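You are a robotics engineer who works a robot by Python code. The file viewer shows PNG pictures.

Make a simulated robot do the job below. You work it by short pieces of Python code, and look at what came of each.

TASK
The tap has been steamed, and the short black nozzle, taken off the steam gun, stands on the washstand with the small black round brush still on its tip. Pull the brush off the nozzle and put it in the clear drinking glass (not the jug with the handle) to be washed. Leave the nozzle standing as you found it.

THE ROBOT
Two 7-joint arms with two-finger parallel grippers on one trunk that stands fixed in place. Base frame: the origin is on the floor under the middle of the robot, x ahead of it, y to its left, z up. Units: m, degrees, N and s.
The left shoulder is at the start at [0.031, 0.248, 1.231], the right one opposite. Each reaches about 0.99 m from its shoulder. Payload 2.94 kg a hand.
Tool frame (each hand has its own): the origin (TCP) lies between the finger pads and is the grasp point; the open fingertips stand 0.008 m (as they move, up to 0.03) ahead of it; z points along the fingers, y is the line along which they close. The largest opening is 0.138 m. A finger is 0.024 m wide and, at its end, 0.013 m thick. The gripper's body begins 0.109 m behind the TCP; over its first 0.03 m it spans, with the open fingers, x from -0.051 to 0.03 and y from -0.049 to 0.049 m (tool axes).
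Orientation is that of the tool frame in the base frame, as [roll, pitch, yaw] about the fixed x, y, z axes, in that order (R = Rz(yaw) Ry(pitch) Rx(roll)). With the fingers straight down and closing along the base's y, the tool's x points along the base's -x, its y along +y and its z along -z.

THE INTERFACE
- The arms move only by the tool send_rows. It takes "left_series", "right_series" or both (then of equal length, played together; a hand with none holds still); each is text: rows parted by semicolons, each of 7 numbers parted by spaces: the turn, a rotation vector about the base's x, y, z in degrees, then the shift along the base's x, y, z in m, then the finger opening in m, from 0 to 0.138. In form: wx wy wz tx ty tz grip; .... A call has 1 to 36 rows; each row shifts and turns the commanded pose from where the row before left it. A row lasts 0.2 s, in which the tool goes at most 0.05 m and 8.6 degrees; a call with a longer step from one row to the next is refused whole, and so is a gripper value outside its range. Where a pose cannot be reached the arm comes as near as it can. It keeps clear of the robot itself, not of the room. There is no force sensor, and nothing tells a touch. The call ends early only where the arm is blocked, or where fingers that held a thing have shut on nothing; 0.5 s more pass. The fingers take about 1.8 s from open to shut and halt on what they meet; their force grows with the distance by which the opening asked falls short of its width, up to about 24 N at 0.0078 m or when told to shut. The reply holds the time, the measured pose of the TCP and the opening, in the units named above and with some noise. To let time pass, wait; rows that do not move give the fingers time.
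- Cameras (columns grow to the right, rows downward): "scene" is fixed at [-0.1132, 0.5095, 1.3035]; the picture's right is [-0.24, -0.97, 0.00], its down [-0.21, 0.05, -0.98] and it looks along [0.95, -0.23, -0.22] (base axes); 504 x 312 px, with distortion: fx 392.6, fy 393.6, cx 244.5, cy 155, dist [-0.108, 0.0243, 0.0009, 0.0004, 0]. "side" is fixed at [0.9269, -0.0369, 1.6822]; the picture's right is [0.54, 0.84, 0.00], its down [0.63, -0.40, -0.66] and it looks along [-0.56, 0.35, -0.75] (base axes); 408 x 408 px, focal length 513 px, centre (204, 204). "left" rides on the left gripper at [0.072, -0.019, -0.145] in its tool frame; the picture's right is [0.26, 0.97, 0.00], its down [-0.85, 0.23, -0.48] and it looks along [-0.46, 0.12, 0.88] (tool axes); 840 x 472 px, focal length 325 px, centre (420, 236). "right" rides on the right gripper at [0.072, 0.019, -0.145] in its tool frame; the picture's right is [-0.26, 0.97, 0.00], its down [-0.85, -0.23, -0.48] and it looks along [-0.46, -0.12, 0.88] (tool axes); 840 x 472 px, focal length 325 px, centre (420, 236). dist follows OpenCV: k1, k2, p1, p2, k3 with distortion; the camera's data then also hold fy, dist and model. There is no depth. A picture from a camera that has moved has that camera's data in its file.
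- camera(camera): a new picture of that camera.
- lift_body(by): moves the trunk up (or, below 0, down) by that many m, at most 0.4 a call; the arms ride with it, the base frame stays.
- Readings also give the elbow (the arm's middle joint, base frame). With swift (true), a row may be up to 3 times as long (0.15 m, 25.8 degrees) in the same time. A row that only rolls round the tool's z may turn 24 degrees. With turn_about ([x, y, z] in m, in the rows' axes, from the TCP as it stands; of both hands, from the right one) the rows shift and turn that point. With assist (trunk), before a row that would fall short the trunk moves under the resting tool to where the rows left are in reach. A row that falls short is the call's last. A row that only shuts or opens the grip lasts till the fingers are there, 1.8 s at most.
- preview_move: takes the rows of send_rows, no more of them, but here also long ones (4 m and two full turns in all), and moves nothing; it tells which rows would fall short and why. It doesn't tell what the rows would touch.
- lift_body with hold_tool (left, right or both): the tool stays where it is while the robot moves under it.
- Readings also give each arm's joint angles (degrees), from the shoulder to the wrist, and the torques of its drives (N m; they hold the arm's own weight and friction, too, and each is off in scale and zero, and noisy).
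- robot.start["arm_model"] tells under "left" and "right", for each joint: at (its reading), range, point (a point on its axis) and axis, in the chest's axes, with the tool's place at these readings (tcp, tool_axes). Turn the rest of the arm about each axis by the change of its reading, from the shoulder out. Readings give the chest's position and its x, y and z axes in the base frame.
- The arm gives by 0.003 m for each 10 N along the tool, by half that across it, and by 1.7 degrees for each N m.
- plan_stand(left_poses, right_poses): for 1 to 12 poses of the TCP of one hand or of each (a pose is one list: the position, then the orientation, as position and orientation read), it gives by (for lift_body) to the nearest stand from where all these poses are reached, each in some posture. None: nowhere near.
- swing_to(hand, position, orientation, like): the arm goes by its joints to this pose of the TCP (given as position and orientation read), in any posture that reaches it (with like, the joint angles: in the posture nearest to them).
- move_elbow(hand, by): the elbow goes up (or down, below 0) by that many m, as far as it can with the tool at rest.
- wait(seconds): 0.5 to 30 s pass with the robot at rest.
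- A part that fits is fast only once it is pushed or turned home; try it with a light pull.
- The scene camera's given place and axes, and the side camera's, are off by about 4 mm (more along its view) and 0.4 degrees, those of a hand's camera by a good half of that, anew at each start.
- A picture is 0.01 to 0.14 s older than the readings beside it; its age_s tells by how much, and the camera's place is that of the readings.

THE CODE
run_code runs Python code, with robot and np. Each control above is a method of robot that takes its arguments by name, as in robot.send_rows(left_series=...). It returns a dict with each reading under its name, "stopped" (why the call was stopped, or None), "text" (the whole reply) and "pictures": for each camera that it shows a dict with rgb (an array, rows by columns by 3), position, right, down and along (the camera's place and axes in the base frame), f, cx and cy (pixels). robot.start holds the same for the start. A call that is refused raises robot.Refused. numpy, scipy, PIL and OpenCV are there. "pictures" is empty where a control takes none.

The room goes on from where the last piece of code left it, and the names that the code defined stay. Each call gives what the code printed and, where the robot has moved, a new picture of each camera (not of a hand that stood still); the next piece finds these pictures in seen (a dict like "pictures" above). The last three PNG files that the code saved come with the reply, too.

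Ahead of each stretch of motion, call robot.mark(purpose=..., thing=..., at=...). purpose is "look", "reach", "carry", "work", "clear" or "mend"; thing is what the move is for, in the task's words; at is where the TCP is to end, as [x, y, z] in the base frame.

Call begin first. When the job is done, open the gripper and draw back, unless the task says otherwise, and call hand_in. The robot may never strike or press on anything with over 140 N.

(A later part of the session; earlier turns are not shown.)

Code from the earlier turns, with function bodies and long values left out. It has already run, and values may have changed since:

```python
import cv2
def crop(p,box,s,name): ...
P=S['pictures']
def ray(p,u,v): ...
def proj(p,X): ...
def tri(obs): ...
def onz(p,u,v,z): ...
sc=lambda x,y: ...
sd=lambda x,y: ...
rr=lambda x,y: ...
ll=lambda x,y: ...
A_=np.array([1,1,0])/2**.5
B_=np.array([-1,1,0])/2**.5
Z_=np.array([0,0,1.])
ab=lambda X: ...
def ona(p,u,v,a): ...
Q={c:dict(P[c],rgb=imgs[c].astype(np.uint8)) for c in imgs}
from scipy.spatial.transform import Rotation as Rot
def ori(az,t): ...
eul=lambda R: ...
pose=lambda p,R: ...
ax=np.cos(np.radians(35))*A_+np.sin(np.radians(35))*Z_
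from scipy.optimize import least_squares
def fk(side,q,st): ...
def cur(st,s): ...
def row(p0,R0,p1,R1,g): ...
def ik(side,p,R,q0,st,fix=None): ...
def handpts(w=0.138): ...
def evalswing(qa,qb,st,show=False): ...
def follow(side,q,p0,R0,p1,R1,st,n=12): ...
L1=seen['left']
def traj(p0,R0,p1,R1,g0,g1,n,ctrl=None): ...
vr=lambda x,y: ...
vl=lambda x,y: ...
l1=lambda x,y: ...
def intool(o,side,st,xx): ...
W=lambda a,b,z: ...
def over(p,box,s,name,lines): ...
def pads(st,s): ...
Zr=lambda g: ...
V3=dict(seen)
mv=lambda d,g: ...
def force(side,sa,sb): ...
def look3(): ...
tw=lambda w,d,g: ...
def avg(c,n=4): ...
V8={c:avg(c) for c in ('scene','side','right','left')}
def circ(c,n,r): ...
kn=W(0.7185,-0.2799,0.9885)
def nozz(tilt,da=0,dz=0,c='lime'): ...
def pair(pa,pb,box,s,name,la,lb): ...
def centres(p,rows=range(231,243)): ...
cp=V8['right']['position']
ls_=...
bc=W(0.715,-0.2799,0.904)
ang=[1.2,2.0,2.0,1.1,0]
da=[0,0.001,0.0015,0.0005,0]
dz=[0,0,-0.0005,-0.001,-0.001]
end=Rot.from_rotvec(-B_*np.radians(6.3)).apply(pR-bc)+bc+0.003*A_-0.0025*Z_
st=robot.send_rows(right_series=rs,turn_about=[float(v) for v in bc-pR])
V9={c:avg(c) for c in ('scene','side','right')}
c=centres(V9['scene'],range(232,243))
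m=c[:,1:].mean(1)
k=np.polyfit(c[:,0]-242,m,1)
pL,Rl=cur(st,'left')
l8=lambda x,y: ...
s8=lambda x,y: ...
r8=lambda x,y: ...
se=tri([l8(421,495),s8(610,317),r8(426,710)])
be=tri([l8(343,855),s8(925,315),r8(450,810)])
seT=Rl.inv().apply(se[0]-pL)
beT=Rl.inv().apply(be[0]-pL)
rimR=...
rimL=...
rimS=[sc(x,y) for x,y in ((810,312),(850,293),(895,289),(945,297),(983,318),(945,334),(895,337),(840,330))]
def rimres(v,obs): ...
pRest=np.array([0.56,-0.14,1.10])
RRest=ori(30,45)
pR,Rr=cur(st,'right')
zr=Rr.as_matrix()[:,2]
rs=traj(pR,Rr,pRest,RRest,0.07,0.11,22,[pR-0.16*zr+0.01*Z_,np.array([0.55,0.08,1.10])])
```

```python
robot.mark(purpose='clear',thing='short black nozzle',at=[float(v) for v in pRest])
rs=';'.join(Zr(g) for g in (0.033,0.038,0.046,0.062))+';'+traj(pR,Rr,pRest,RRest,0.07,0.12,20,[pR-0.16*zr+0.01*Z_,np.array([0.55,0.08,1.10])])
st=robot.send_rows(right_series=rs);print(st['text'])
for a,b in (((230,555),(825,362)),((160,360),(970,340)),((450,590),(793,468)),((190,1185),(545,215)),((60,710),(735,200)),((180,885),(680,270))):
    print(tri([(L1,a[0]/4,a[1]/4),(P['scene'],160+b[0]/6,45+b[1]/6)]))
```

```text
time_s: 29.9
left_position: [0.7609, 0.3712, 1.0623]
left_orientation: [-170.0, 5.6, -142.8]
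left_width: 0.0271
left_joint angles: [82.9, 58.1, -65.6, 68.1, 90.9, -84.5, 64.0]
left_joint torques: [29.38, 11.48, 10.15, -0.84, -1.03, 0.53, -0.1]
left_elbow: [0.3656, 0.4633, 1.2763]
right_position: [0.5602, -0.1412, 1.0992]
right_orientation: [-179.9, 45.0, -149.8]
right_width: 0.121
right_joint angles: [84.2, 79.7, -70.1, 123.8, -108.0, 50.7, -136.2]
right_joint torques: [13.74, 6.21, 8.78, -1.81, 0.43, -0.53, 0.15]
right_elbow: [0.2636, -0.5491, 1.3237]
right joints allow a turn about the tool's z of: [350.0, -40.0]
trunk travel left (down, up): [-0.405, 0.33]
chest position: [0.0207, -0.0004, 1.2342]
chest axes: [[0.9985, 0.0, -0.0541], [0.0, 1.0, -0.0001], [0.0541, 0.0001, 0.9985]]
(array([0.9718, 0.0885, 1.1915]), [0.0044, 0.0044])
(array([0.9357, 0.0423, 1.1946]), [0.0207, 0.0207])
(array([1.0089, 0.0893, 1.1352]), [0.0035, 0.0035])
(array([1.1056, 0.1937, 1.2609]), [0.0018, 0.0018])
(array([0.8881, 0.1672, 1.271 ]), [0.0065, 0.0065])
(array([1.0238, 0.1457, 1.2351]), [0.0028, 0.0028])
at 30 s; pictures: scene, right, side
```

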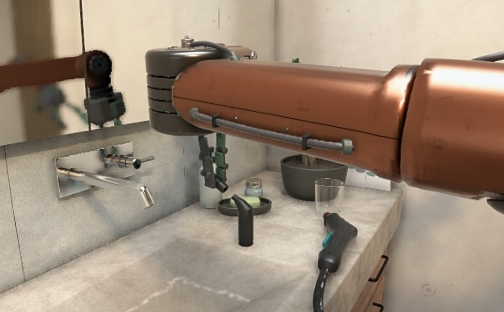

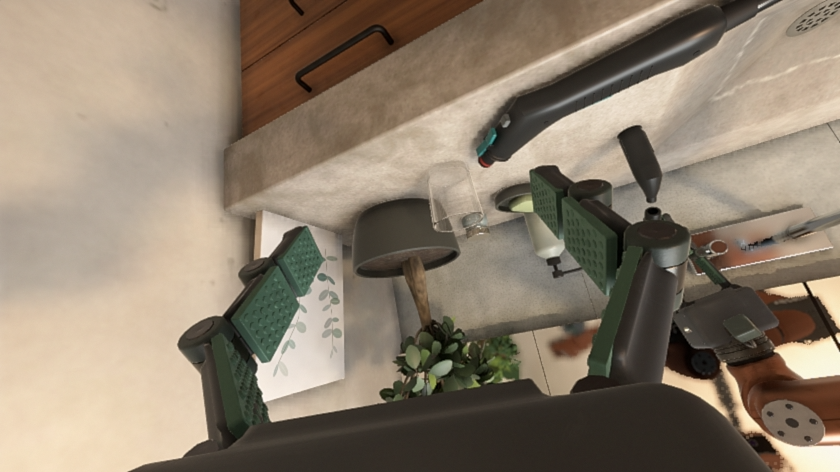

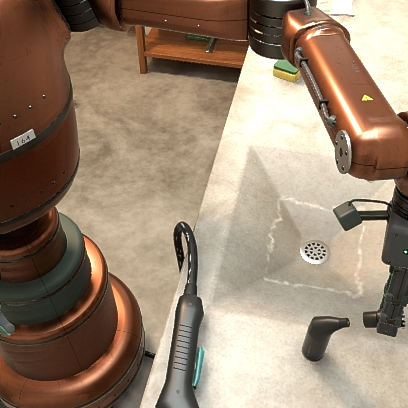

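```python
R10=avg('right');crop(R10,(405,145,515,255),9,'a.png')
gc=np.array([0.839,0.0415,0.990])
RG=ori(-8,28);hG=np.array([np.cos(np.radians(-8)),np.sin(np.radians(-8)),0])
pG=gc-0.007*hG+0.012*Z_
pO=pG+0.062*Z_-0.003*hG
pL,Rl=cur(st,'left')
ls=traj(pL,Rl,pO,RG,0.012,0.012,18,[pL+np.array([0.015,-0.015,0.06]),np.array([0.795,0.10,1.095])])
pv=robot.preview_move(left_series=ls+';'+row(pO,RG,pG,RG,0.012));print(pv['text'])
# clearance along the path
p,R=pL.copy(),Rl;mx=0;mn=9
for r_ in ls.split(';'):
    v=np.array(r_.split(),float);p=p+v[3:6];R=Rot.from_rotvec(v[:3],degrees=True)*R
    H=R.apply(handpts(0.027))+p;mx=max(mx,H[H[:,2]>1.13][:,0].max());mn=min(mn,np.linalg.norm(R.apply(seT)+p-(kn+0.043*ax)))
print(mx,mn)
if 'every row' in pv['text'] and mx<0.85 and mn>0.014:
    robot.mark(purpose='carry',thing='small black round brush to the clear drinking glass',at=[float(v) for v in pG])
    st=robot.send_rows(left_series=ls);print(st['text'],pO)
```

```text
every row is in reach
0.8299666754598161 0.02364157981536298
time_s: 34.0
left_position: [0.8296, 0.0421, 1.0654]
left_orientation: [179.9, 27.9, 171.7]
left_width: 0.0271
left_joint angles: [91.7, 30.1, -73.6, 66.8, 71.2, -71.6, 50.1]
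left_joint torques: [32.11, 10.11, 10.42, -1.01, -1.44, 0.75, -0.08]
left_elbow: [0.434, 0.2891, 1.2664]
right_position: [0.5604, -0.1414, 1.0994]
right_orientation: [-179.9, 45.0, -149.8]
right_width: 0.121
right_joint angles: [85.9, 80.0, -71.6, 123.8, -107.5, 50.2, -136.1]
right_joint torques: [13.35, 6.29, 8.65, -1.74, 0.5, -0.63, 0.12]
right_elbow: [0.2659, -0.5485, 1.3258]
left joints allow a turn about the tool's z of: [220.0, -160.0]
trunk travel left (down, up): [-0.405, 0.33]
chest position: [0.0201, 0.0009, 1.2309]
chest axes: [[0.9985, 0.0, -0.0554], [0.0, 1.0, 0.0001], [0.0554, -0.0001, 0.9985]] [0.8291 0.0429 1.064 ]
at 34 s; pictures: scene, left, side, a.png
```

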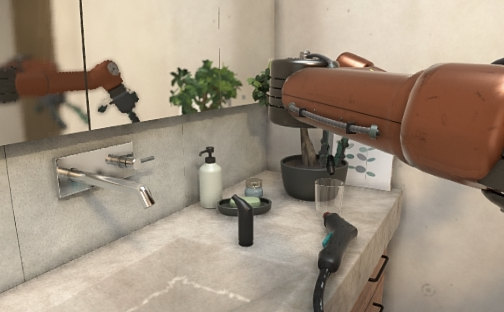

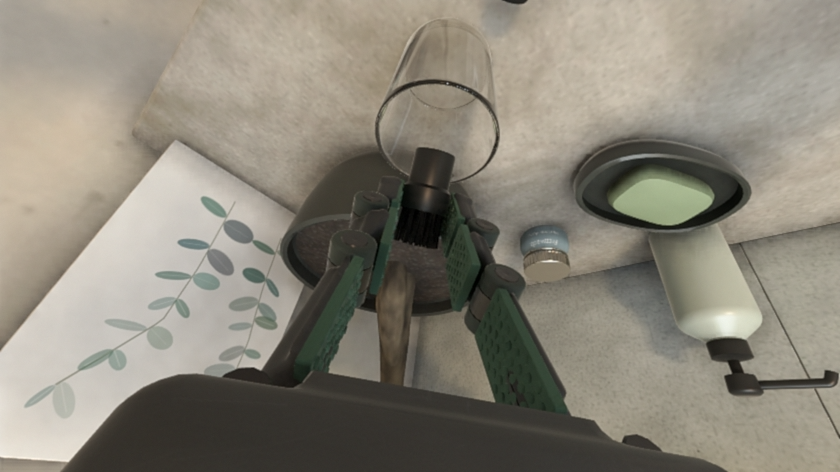

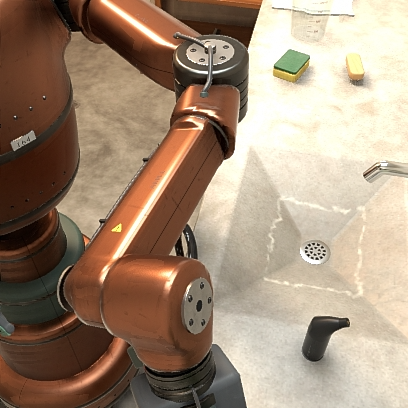

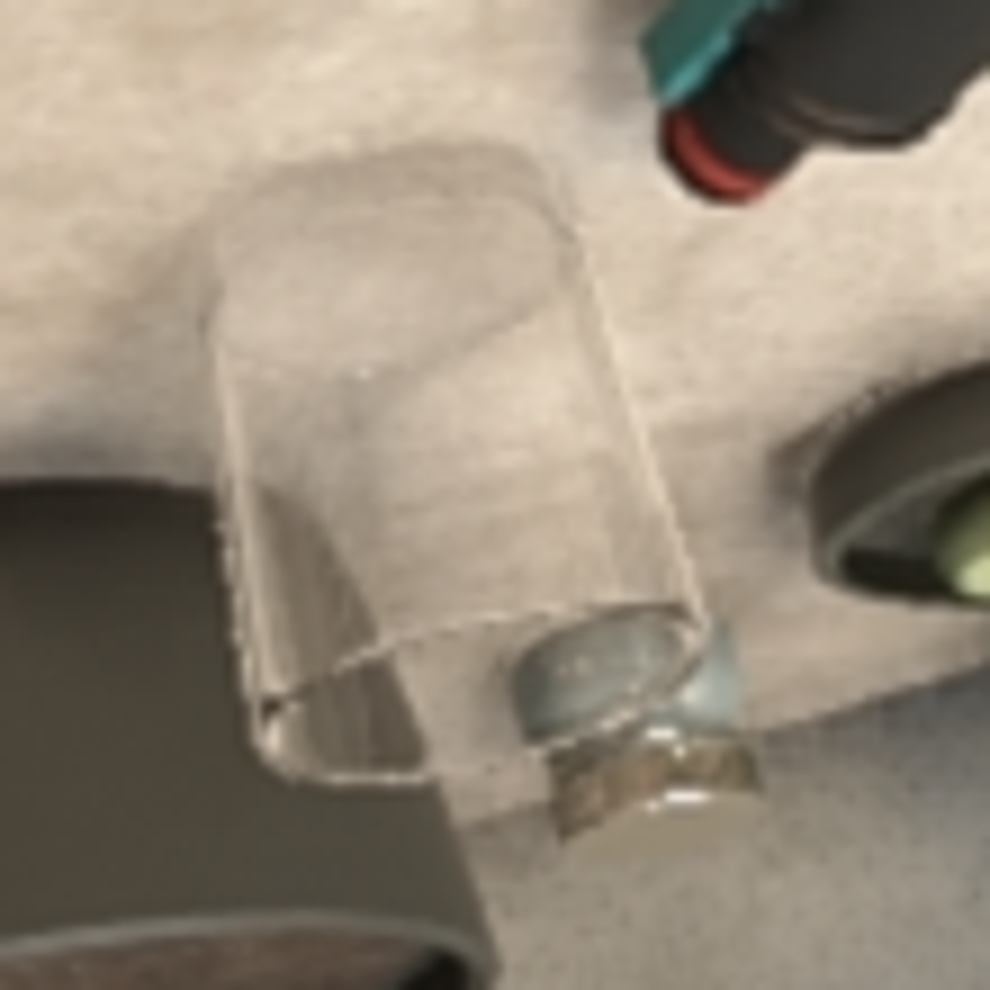

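```python
L11=avg('left');R11=avg('right')
g=L11['rgb'].astype(float).mean(2)
from scipy.ndimage import map_coordinates
el=cv2.fitEllipse(np.array([[377,125],[387,100],[410,84],[440,81],[470,90],[491,108],[498,135],[490,162],[468,178],[400,173],[382,152]],np.float32))
(cx,cy),(ea,eb),th=el;th=np.radians(th);rimL2=[]
for t in np.linspace(0,2*np.pi,40,endpoint=False):
    d=np.array([[np.cos(th),-np.sin(th)],[np.sin(th),np.cos(th)]])@[ea/2*np.cos(t),eb/2*np.sin(t)]
    if cy+d[1]>148 and cx+d[0]<470: continue
    s=np.linspace(0.92,1.08,60);v=map_coordinates(g,[cy+s*d[1],cx+s*d[0]],order=1);i=v.argmin();rimL2.append((L11,cx+s[i]*d[0],cy+s[i]*d[1]))
rimR2=[(R10,405+x/9-.5,145+y/9-.5) for x,y in ((258,735),(330,672),(450,630),(600,603),(690,610),(705,640),(630,715),(530,755),(400,778),(300,775))]
def rimres(v,obs):
    o=[]
    for p,u,w in obs:
        f=lambda a,b:np.linalg.norm(onz(p,a,b,v[2])[:2]-v[:2])-v[3]
        f0=f(u,w);gr=np.hypot(f(u+.1,w)-f0,f(u,w+.1)-f0)/.1;o.append(f0/gr)
    return np.array(o)
for nm,ob in (('R+R2',rimR+rimR2),('L2+R2',rimL2+rimR2),('all',rimL2+rimR2+rimR),('L+L2',rimL+rimL2)):
    r=least_squares(rimres,[0.838,0.042,0.99,0.038],args=(ob,),x_scale=0.001);print(nm,r.x,np.abs(r.fun).mean())
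    if nm=='all': gl=r.x
Ls=[(circ(gl[:3],Z_,gl[3]),'lime'),(circ(np.r_[gl[:2],0.902],Z_,0.034),'cyan')]+pads(st,'left')
over(L11,(340,0,540,280),4,'a.png',Ls);over(R11,(400,145,560,350),5,'b.png',Ls);over(seen['scene'],(295,125,375,220),10,'c.png',Ls)
```

```text
R+R2 [0.8384 0.0409 0.9909 0.0396] 0.4009624110248197
L2+R2 [0.8344 0.0432 0.9907 0.0384] 0.6632700061511274
all [0.8349 0.0429 0.991  0.0388] 1.0527579745312272
L+L2 [0.8368 0.0433 0.9873 0.039 ] 0.6302693009198798
at 34 s; pictures: a.png, b.png, c.png
```

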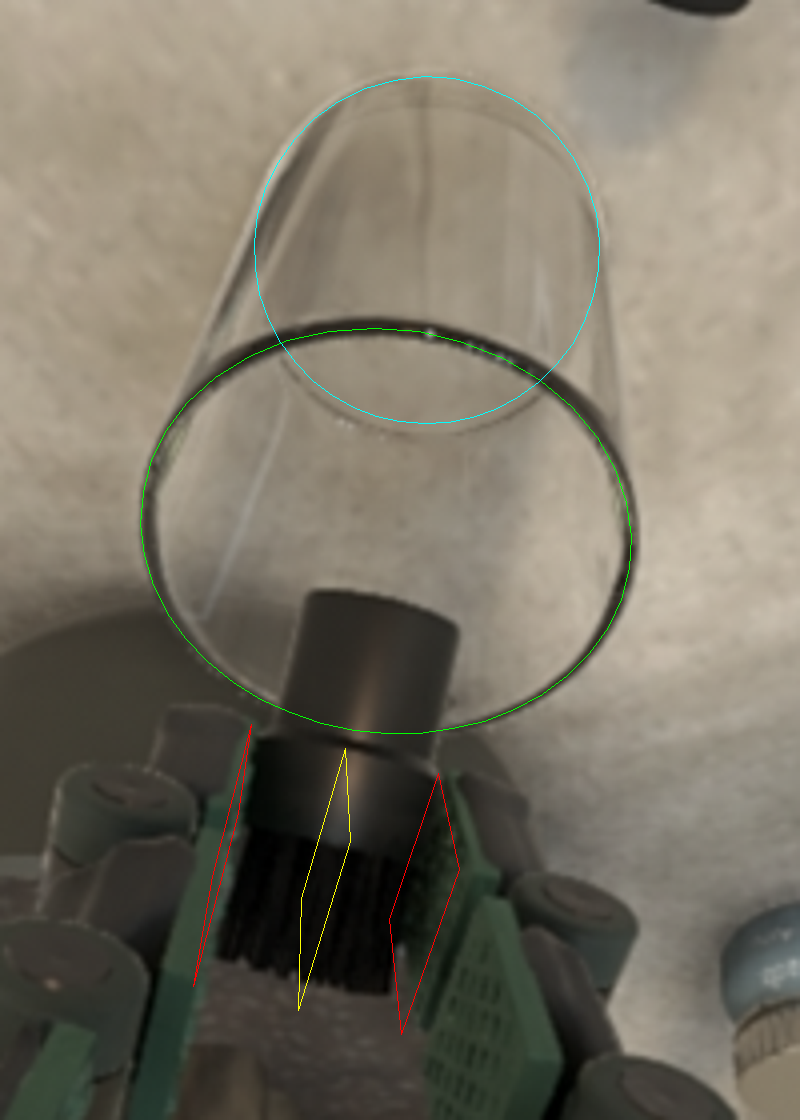

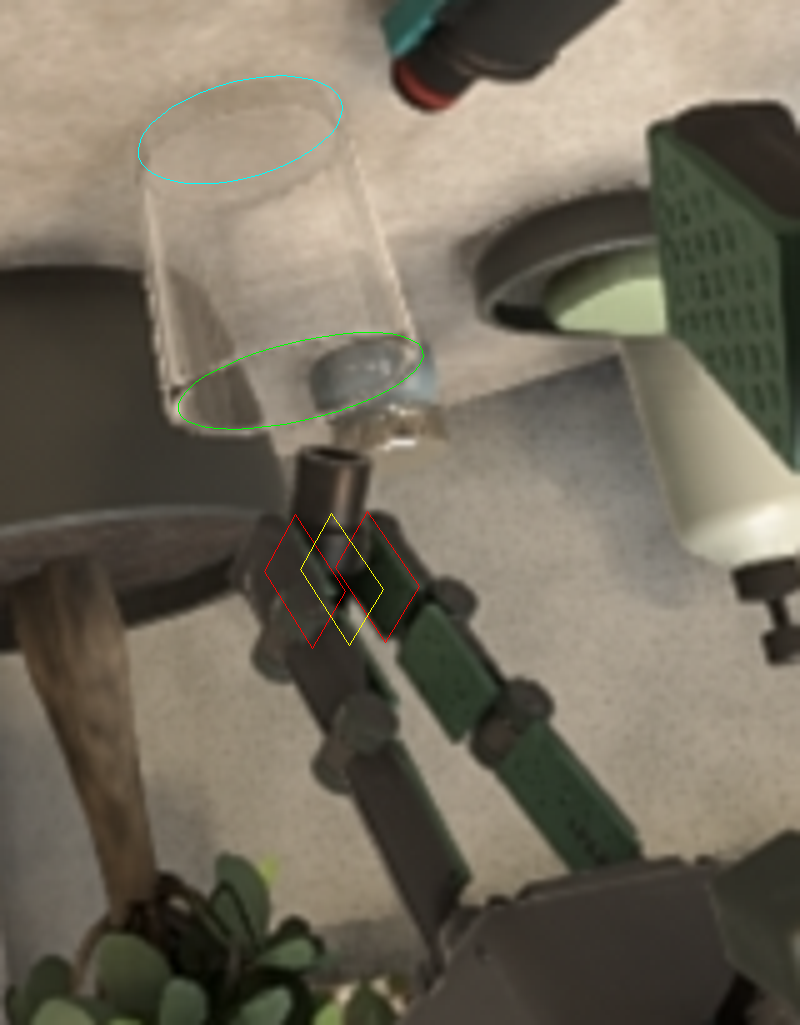

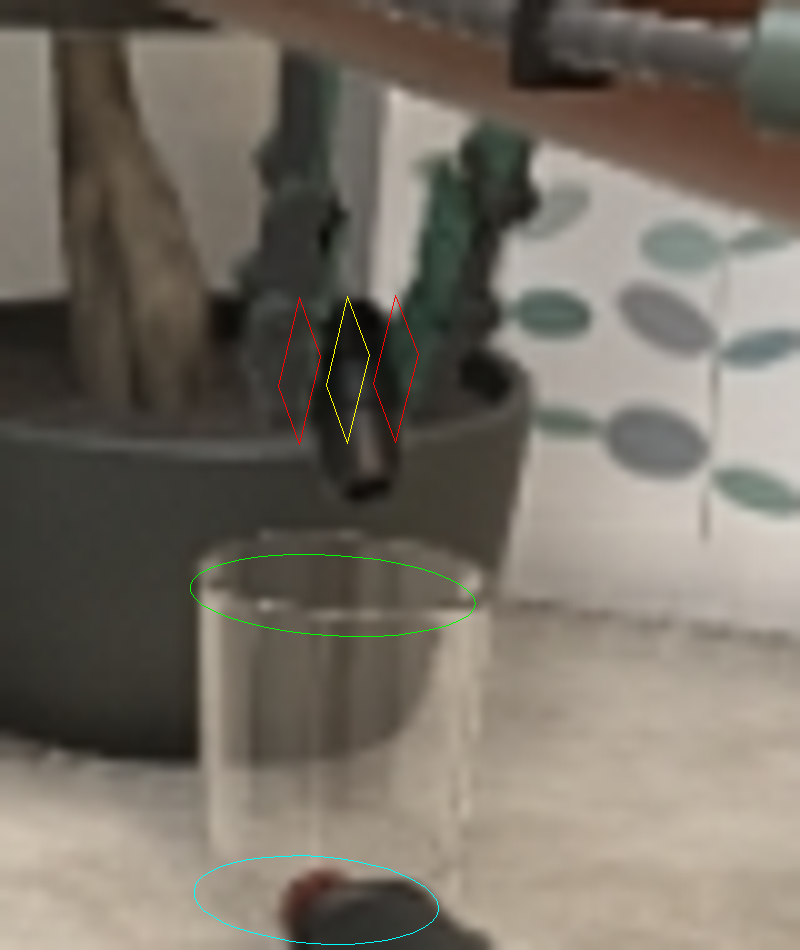

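```python
gc=np.array([0.8365,0.042,0.990]);pG=gc-0.006*hG+0.010*Z_
pL,Rl=cur(st,'left')
robot.mark(purpose='carry',thing='small black round brush into the clear drinking glass',at=[float(v) for v in pG])
st=robot.send_rows(left_series=traj(pL,Rl,pG,RG,0.012,0.012,8,[pG+0.015*Z_-0.004*hG]));print(st['text'],pG)
L12=avg('left');R12=avg('right')
crop(L12,(320,50,540,290),4,'a.png');crop(R12,(400,145,540,300),6,'b.png');crop(seen['scene'],(295,135,375,220),10,'c.png')
```

```text
time_s: 36.0
left_position: [0.8293, 0.0435, 0.9983]
left_orientation: [180.0, 27.8, 172.2]
left_width: 0.0271
left_joint angles: [86.9, 28.4, -76.2, 66.0, 67.6, -66.8, 52.1]
left_joint torques: [31.76, 9.79, 9.94, -1.18, -1.6, 0.7, -0.15]
left_elbow: [0.4321, 0.287, 1.2301]
right_position: [0.5604, -0.1415, 1.0994]
right_orientation: [-179.9, 45.0, -149.8]
right_width: 0.121
right_joint angles: [85.6, 79.9, -71.8, 123.8, -107.9, 50.1, -136.0]
right_joint torques: [13.71, 6.23, 8.59, -1.57, 0.56, -0.73, 0.12]
right_elbow: [0.2637, -0.5485, 1.331]
left joints allow a turn about the tool's z of: [220.0, -160.0]
trunk travel left (down, up): [-0.405, 0.33]
chest position: [0.0185, -0.0012, 1.2342]
chest axes: [[0.9985, 0.0, -0.0543], [0.0, 1.0, 0.0002], [0.0543, -0.0002, 0.9985]] [0.8306 0.0428 1.    ]
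at 36 s; pictures: scene, left, side, a.png, b.png, c.png
```

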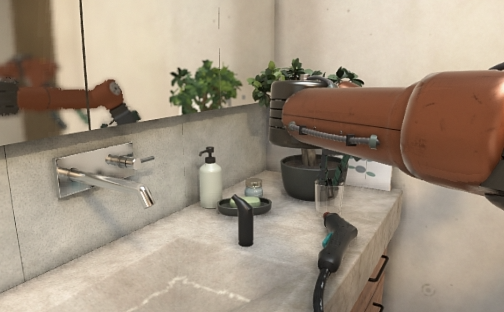

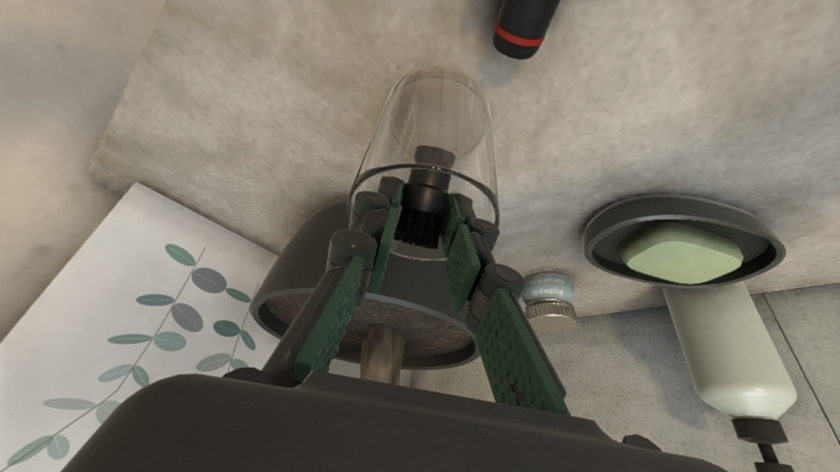

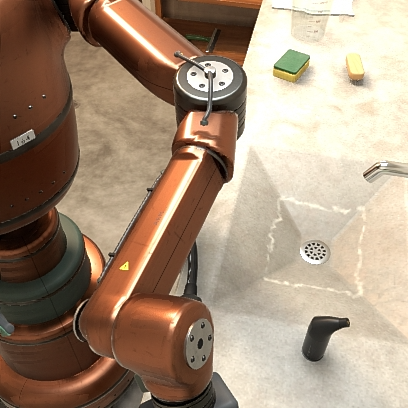

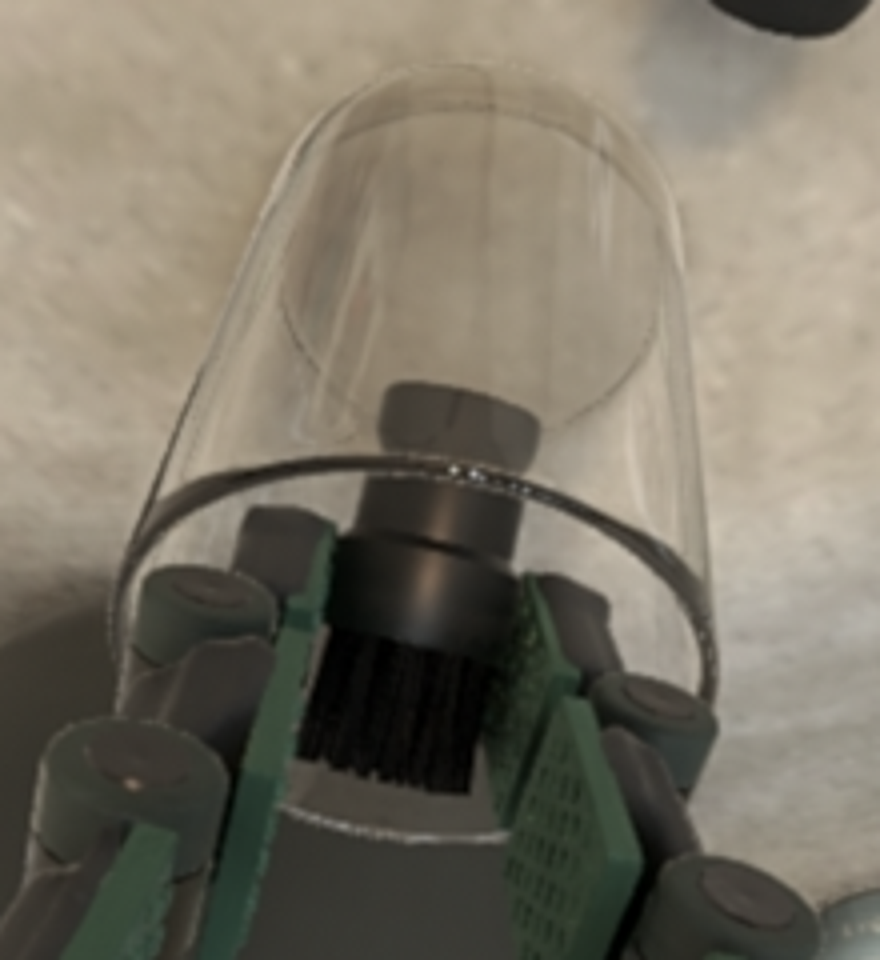

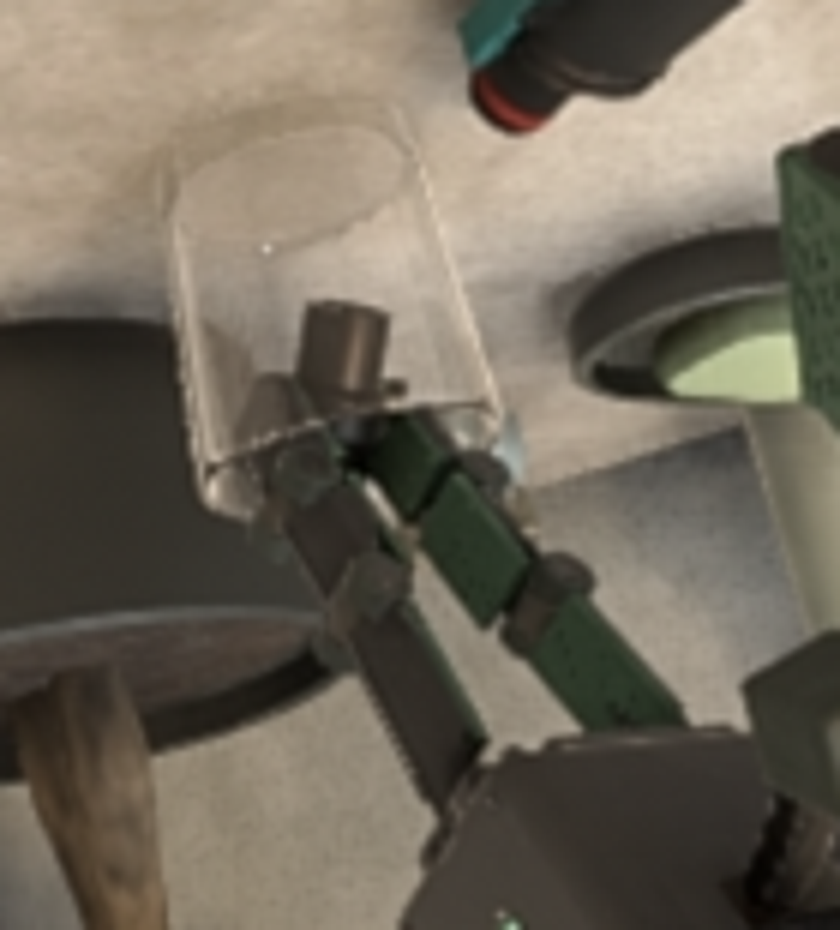

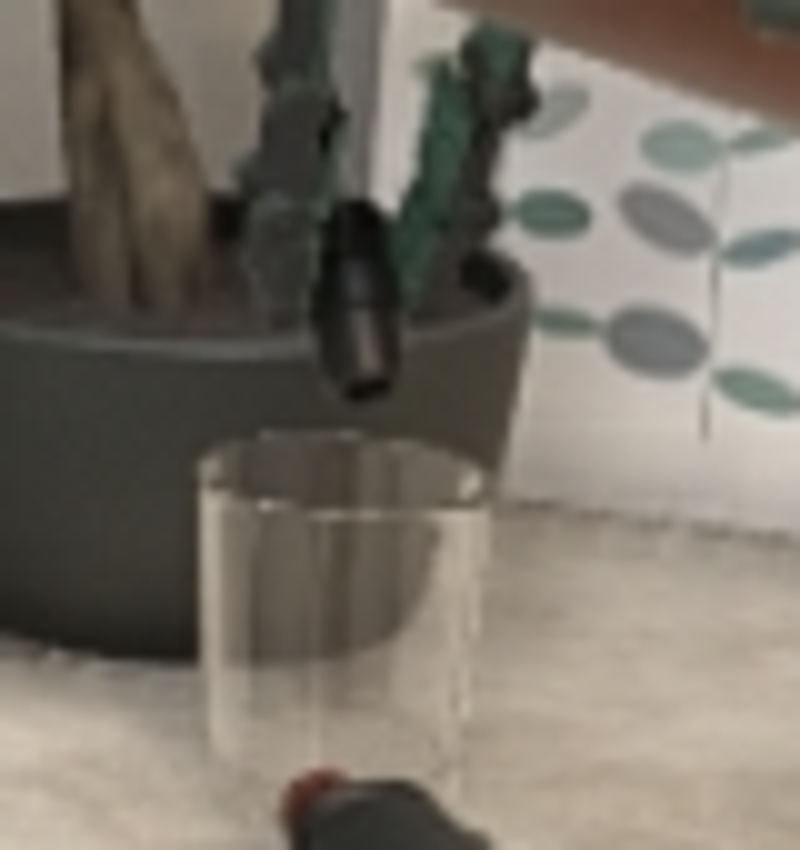

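```python
pEnd=np.array([0.70,0.12,1.14])
robot.mark(purpose='clear',thing='small black round brush in the clear drinking glass',at=[float(v) for v in pEnd])
st=robot.send_rows(left_series=Zr(0.028)+';'+Zr(0.033));print(st['text'])
crop(avg('left',2),(320,50,540,290),4,'a.png');crop(avg('right',2),(400,145,540,300),6,'b.png')
```

```text
time_s: 37.0
left_position: [0.8302, 0.0448, 0.9987]
left_orientation: [179.9, 27.7, 172.4]
left_width: 0.0321
left_joint angles: [86.9, 28.5, -76.1, 66.1, 67.6, -66.9, 52.1]
left_joint torques: [31.88, 9.23, 9.93, -1.13, -1.38, 0.72, -0.16]
left_elbow: [0.437, 0.285, 1.2323]
right_position: [0.5605, -0.1415, 1.0994]
right_orientation: [-179.9, 45.0, -149.8]
right_width: 0.121
right_joint angles: [85.6, 79.9, -71.8, 123.8, -107.9, 50.1, -136.0]
right_joint torques: [13.63, 6.05, 8.7, -1.72, 0.51, -0.7, 0.15]
right_elbow: [0.2637, -0.5485, 1.331]
left joints allow a turn about the tool's z of: [220.0, -160.0]
trunk travel left (down, up): [-0.405, 0.33]
chest position: [0.0185, -0.0011, 1.2342]
chest axes: [[0.9985, 0.0, -0.0543], [0.0, 1.0, 0.0002], [0.0543, -0.0002, 0.9985]]
at 37 s; pictures: scene, left, side, a.png, b.png
```

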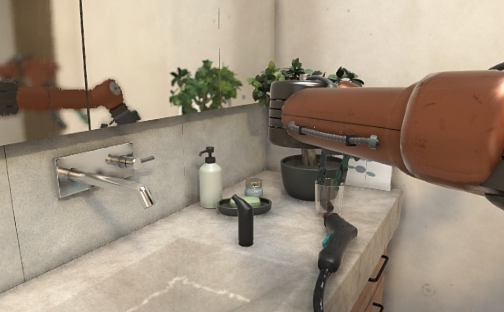

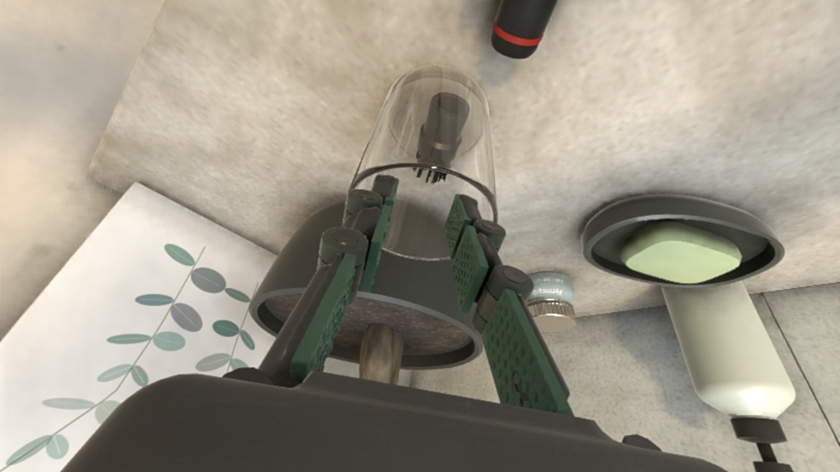

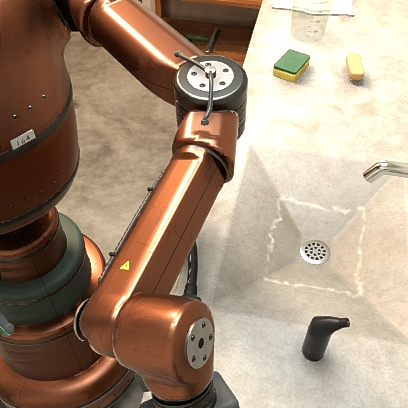

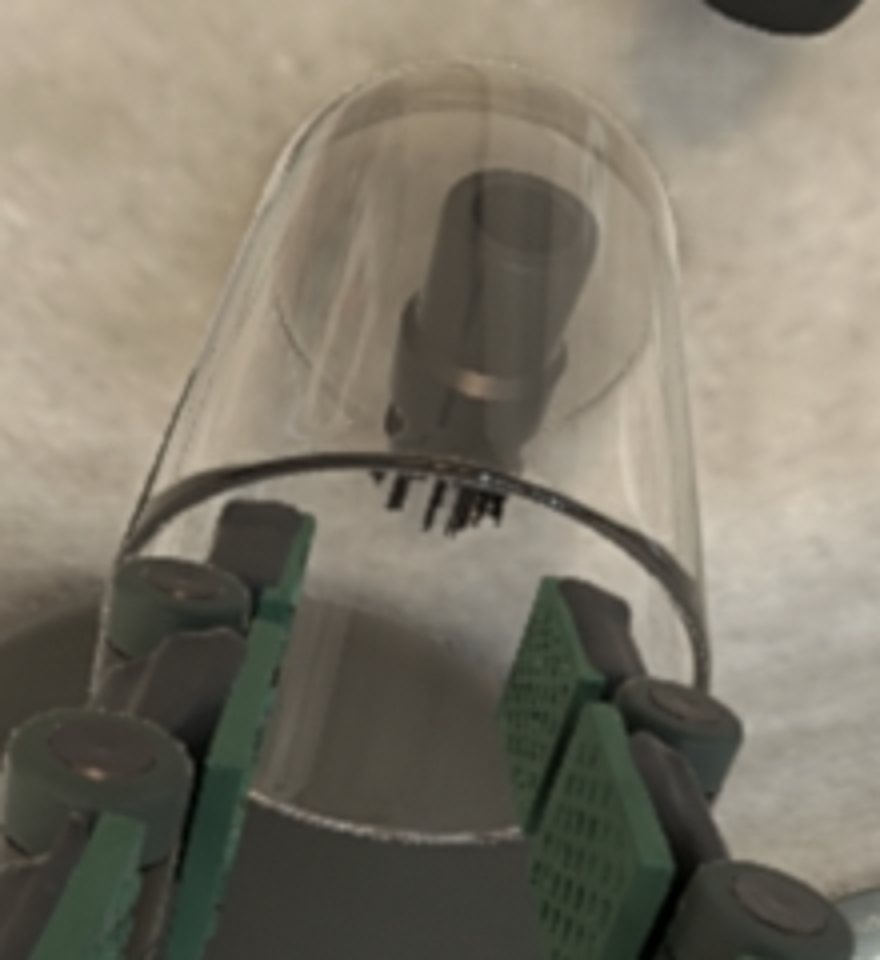

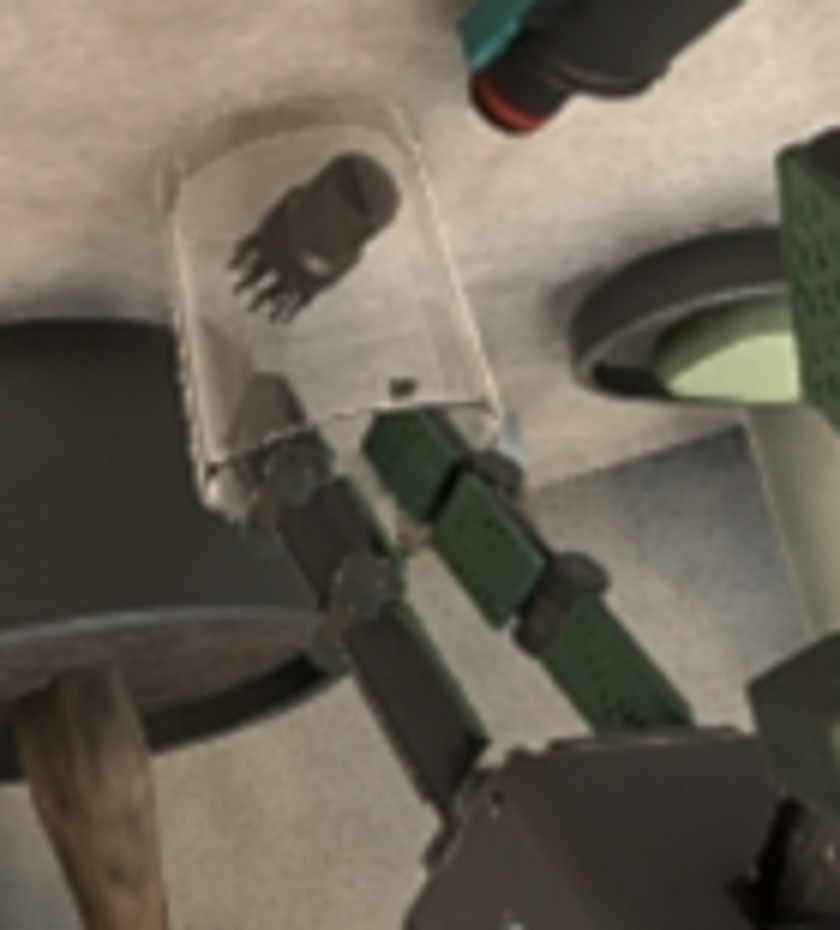

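```python
pL,Rl=cur(st,'left')
pEnd=np.array([0.69,0.14,1.14])
rows=traj(pL,Rl,pEnd,Rl,0.033,0.033,14,[pL+0.08*Z_-0.005*hG,pL+0.12*Z_-0.02*hG]).split(';')
z=0;g_=0.033;out=[]
for r_ in rows:
    v=r_.split()
    if z>0.06: g_=min(0.138,g_+0.013)
    z+=float(v[5]);v[6]='%.4f'%g_;out.append(' '.join(v))
ls=';'.join(out);pv=robot.preview_move(left_series=ls);print(pv['text'])
if 'every row' in pv['text']:
    robot.mark(purpose='clear',thing='clear drinking glass',at=[float(v) for v in pEnd])
    st=robot.send_rows(left_series=ls);print(st['text'])
    E={c:avg(c,3) for c in ('scene','side','right')}
    pair(Q['scene'],E['scene'],(190,140,370,290),4,'a.png',[],[])
    pair(Q['side'],E['side'],(140,250,400,408),3,'b.png',[],[])
    pair(R10,E['right'],(400,130,530,260),5,'c.png',[],[])
```

```text
every row is in reach
time_s: 40.2
left_position: [0.6897, 0.1398, 1.1395]
left_orientation: [179.7, 27.9, 172.1]
left_width: 0.1366
left_joint angles: [89.9, 57.2, -67.7, 108.2, 75.2, -81.4, 63.9]
left_joint torques: [26.27, 8.34, 11.96, -2.86, -1.44, 0.38, -0.11]
left_elbow: [0.3739, 0.4467, 1.3075]
right_position: [0.5604, -0.1412, 1.0994]
right_orientation: [-179.9, 45.0, -149.8]
right_width: 0.121
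right_joint angles: [85.8, 80.0, -71.6, 123.8, -107.5, 50.2, -136.1]
right_joint torques: [14.1, 6.02, 8.8, -1.45, 0.48, -0.57, 0.22]
right_elbow: [0.2653, -0.5506, 1.3271]
left joints allow a turn about the tool's z of: [240.0, -110.0]
trunk travel left (down, up): [-0.405, 0.33]
chest position: [0.021, 0.0001, 1.2324]
chest axes: [[0.9985, 0.0, -0.0552], [0.0, 1.0, 0.0], [0.0552, 0.0, 0.9985]]
at 40 s; pictures: scene, left, side, a.png, b.png, c.png
```

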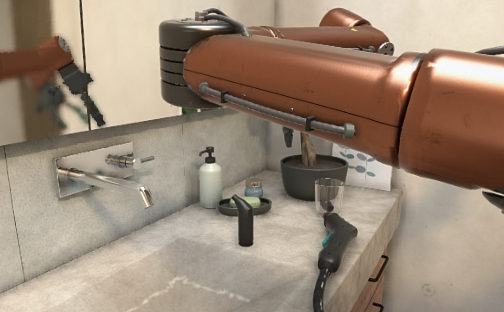

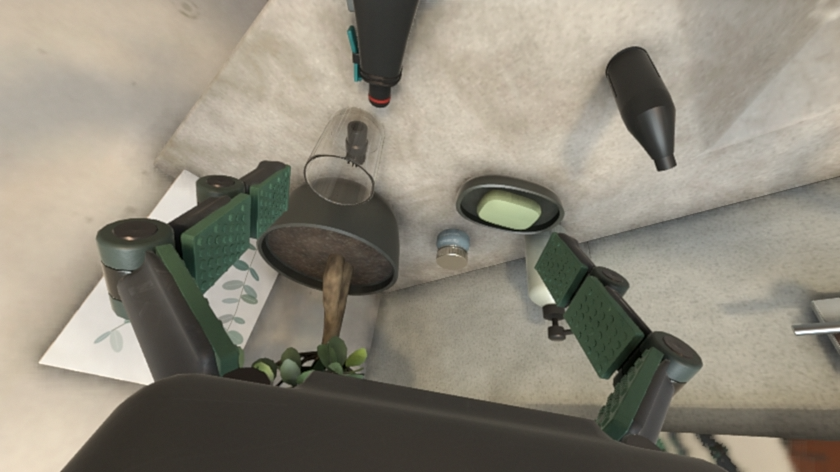

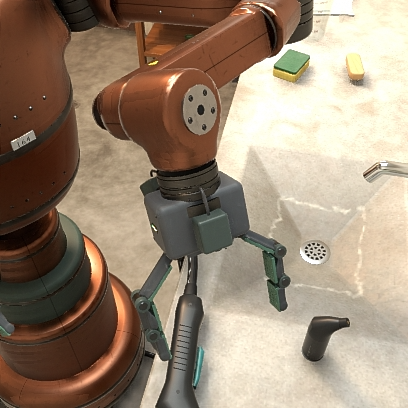

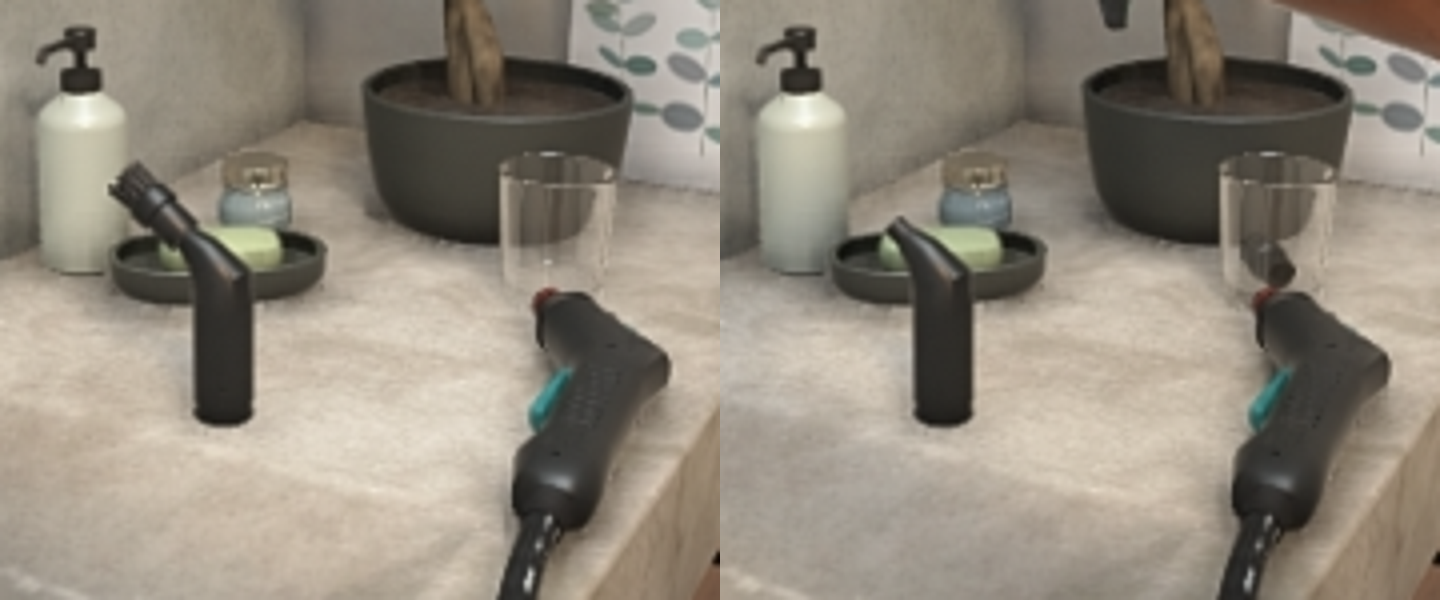

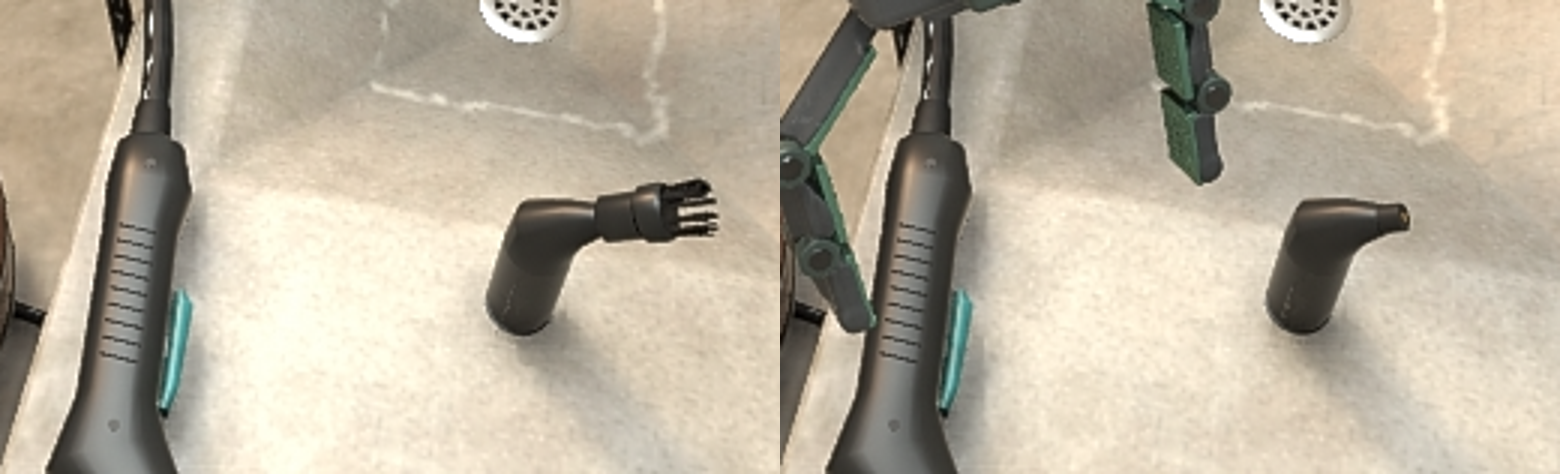

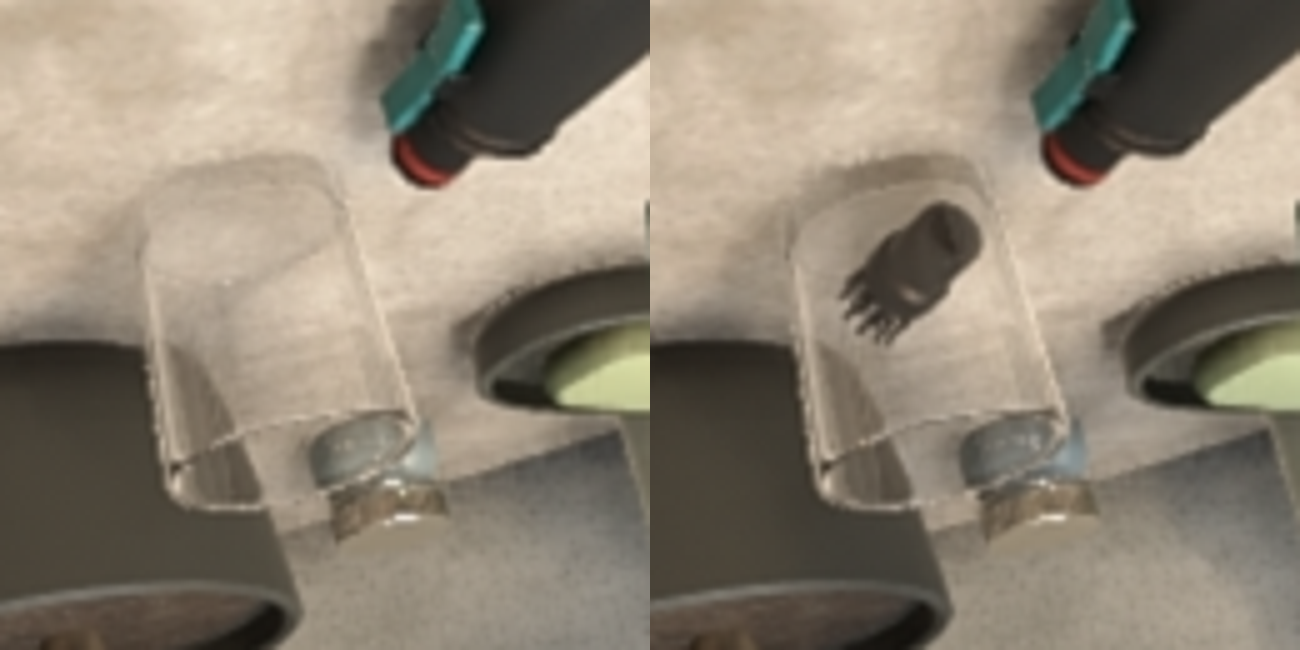

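Request:
hand_in()

```text
Handed in.
```

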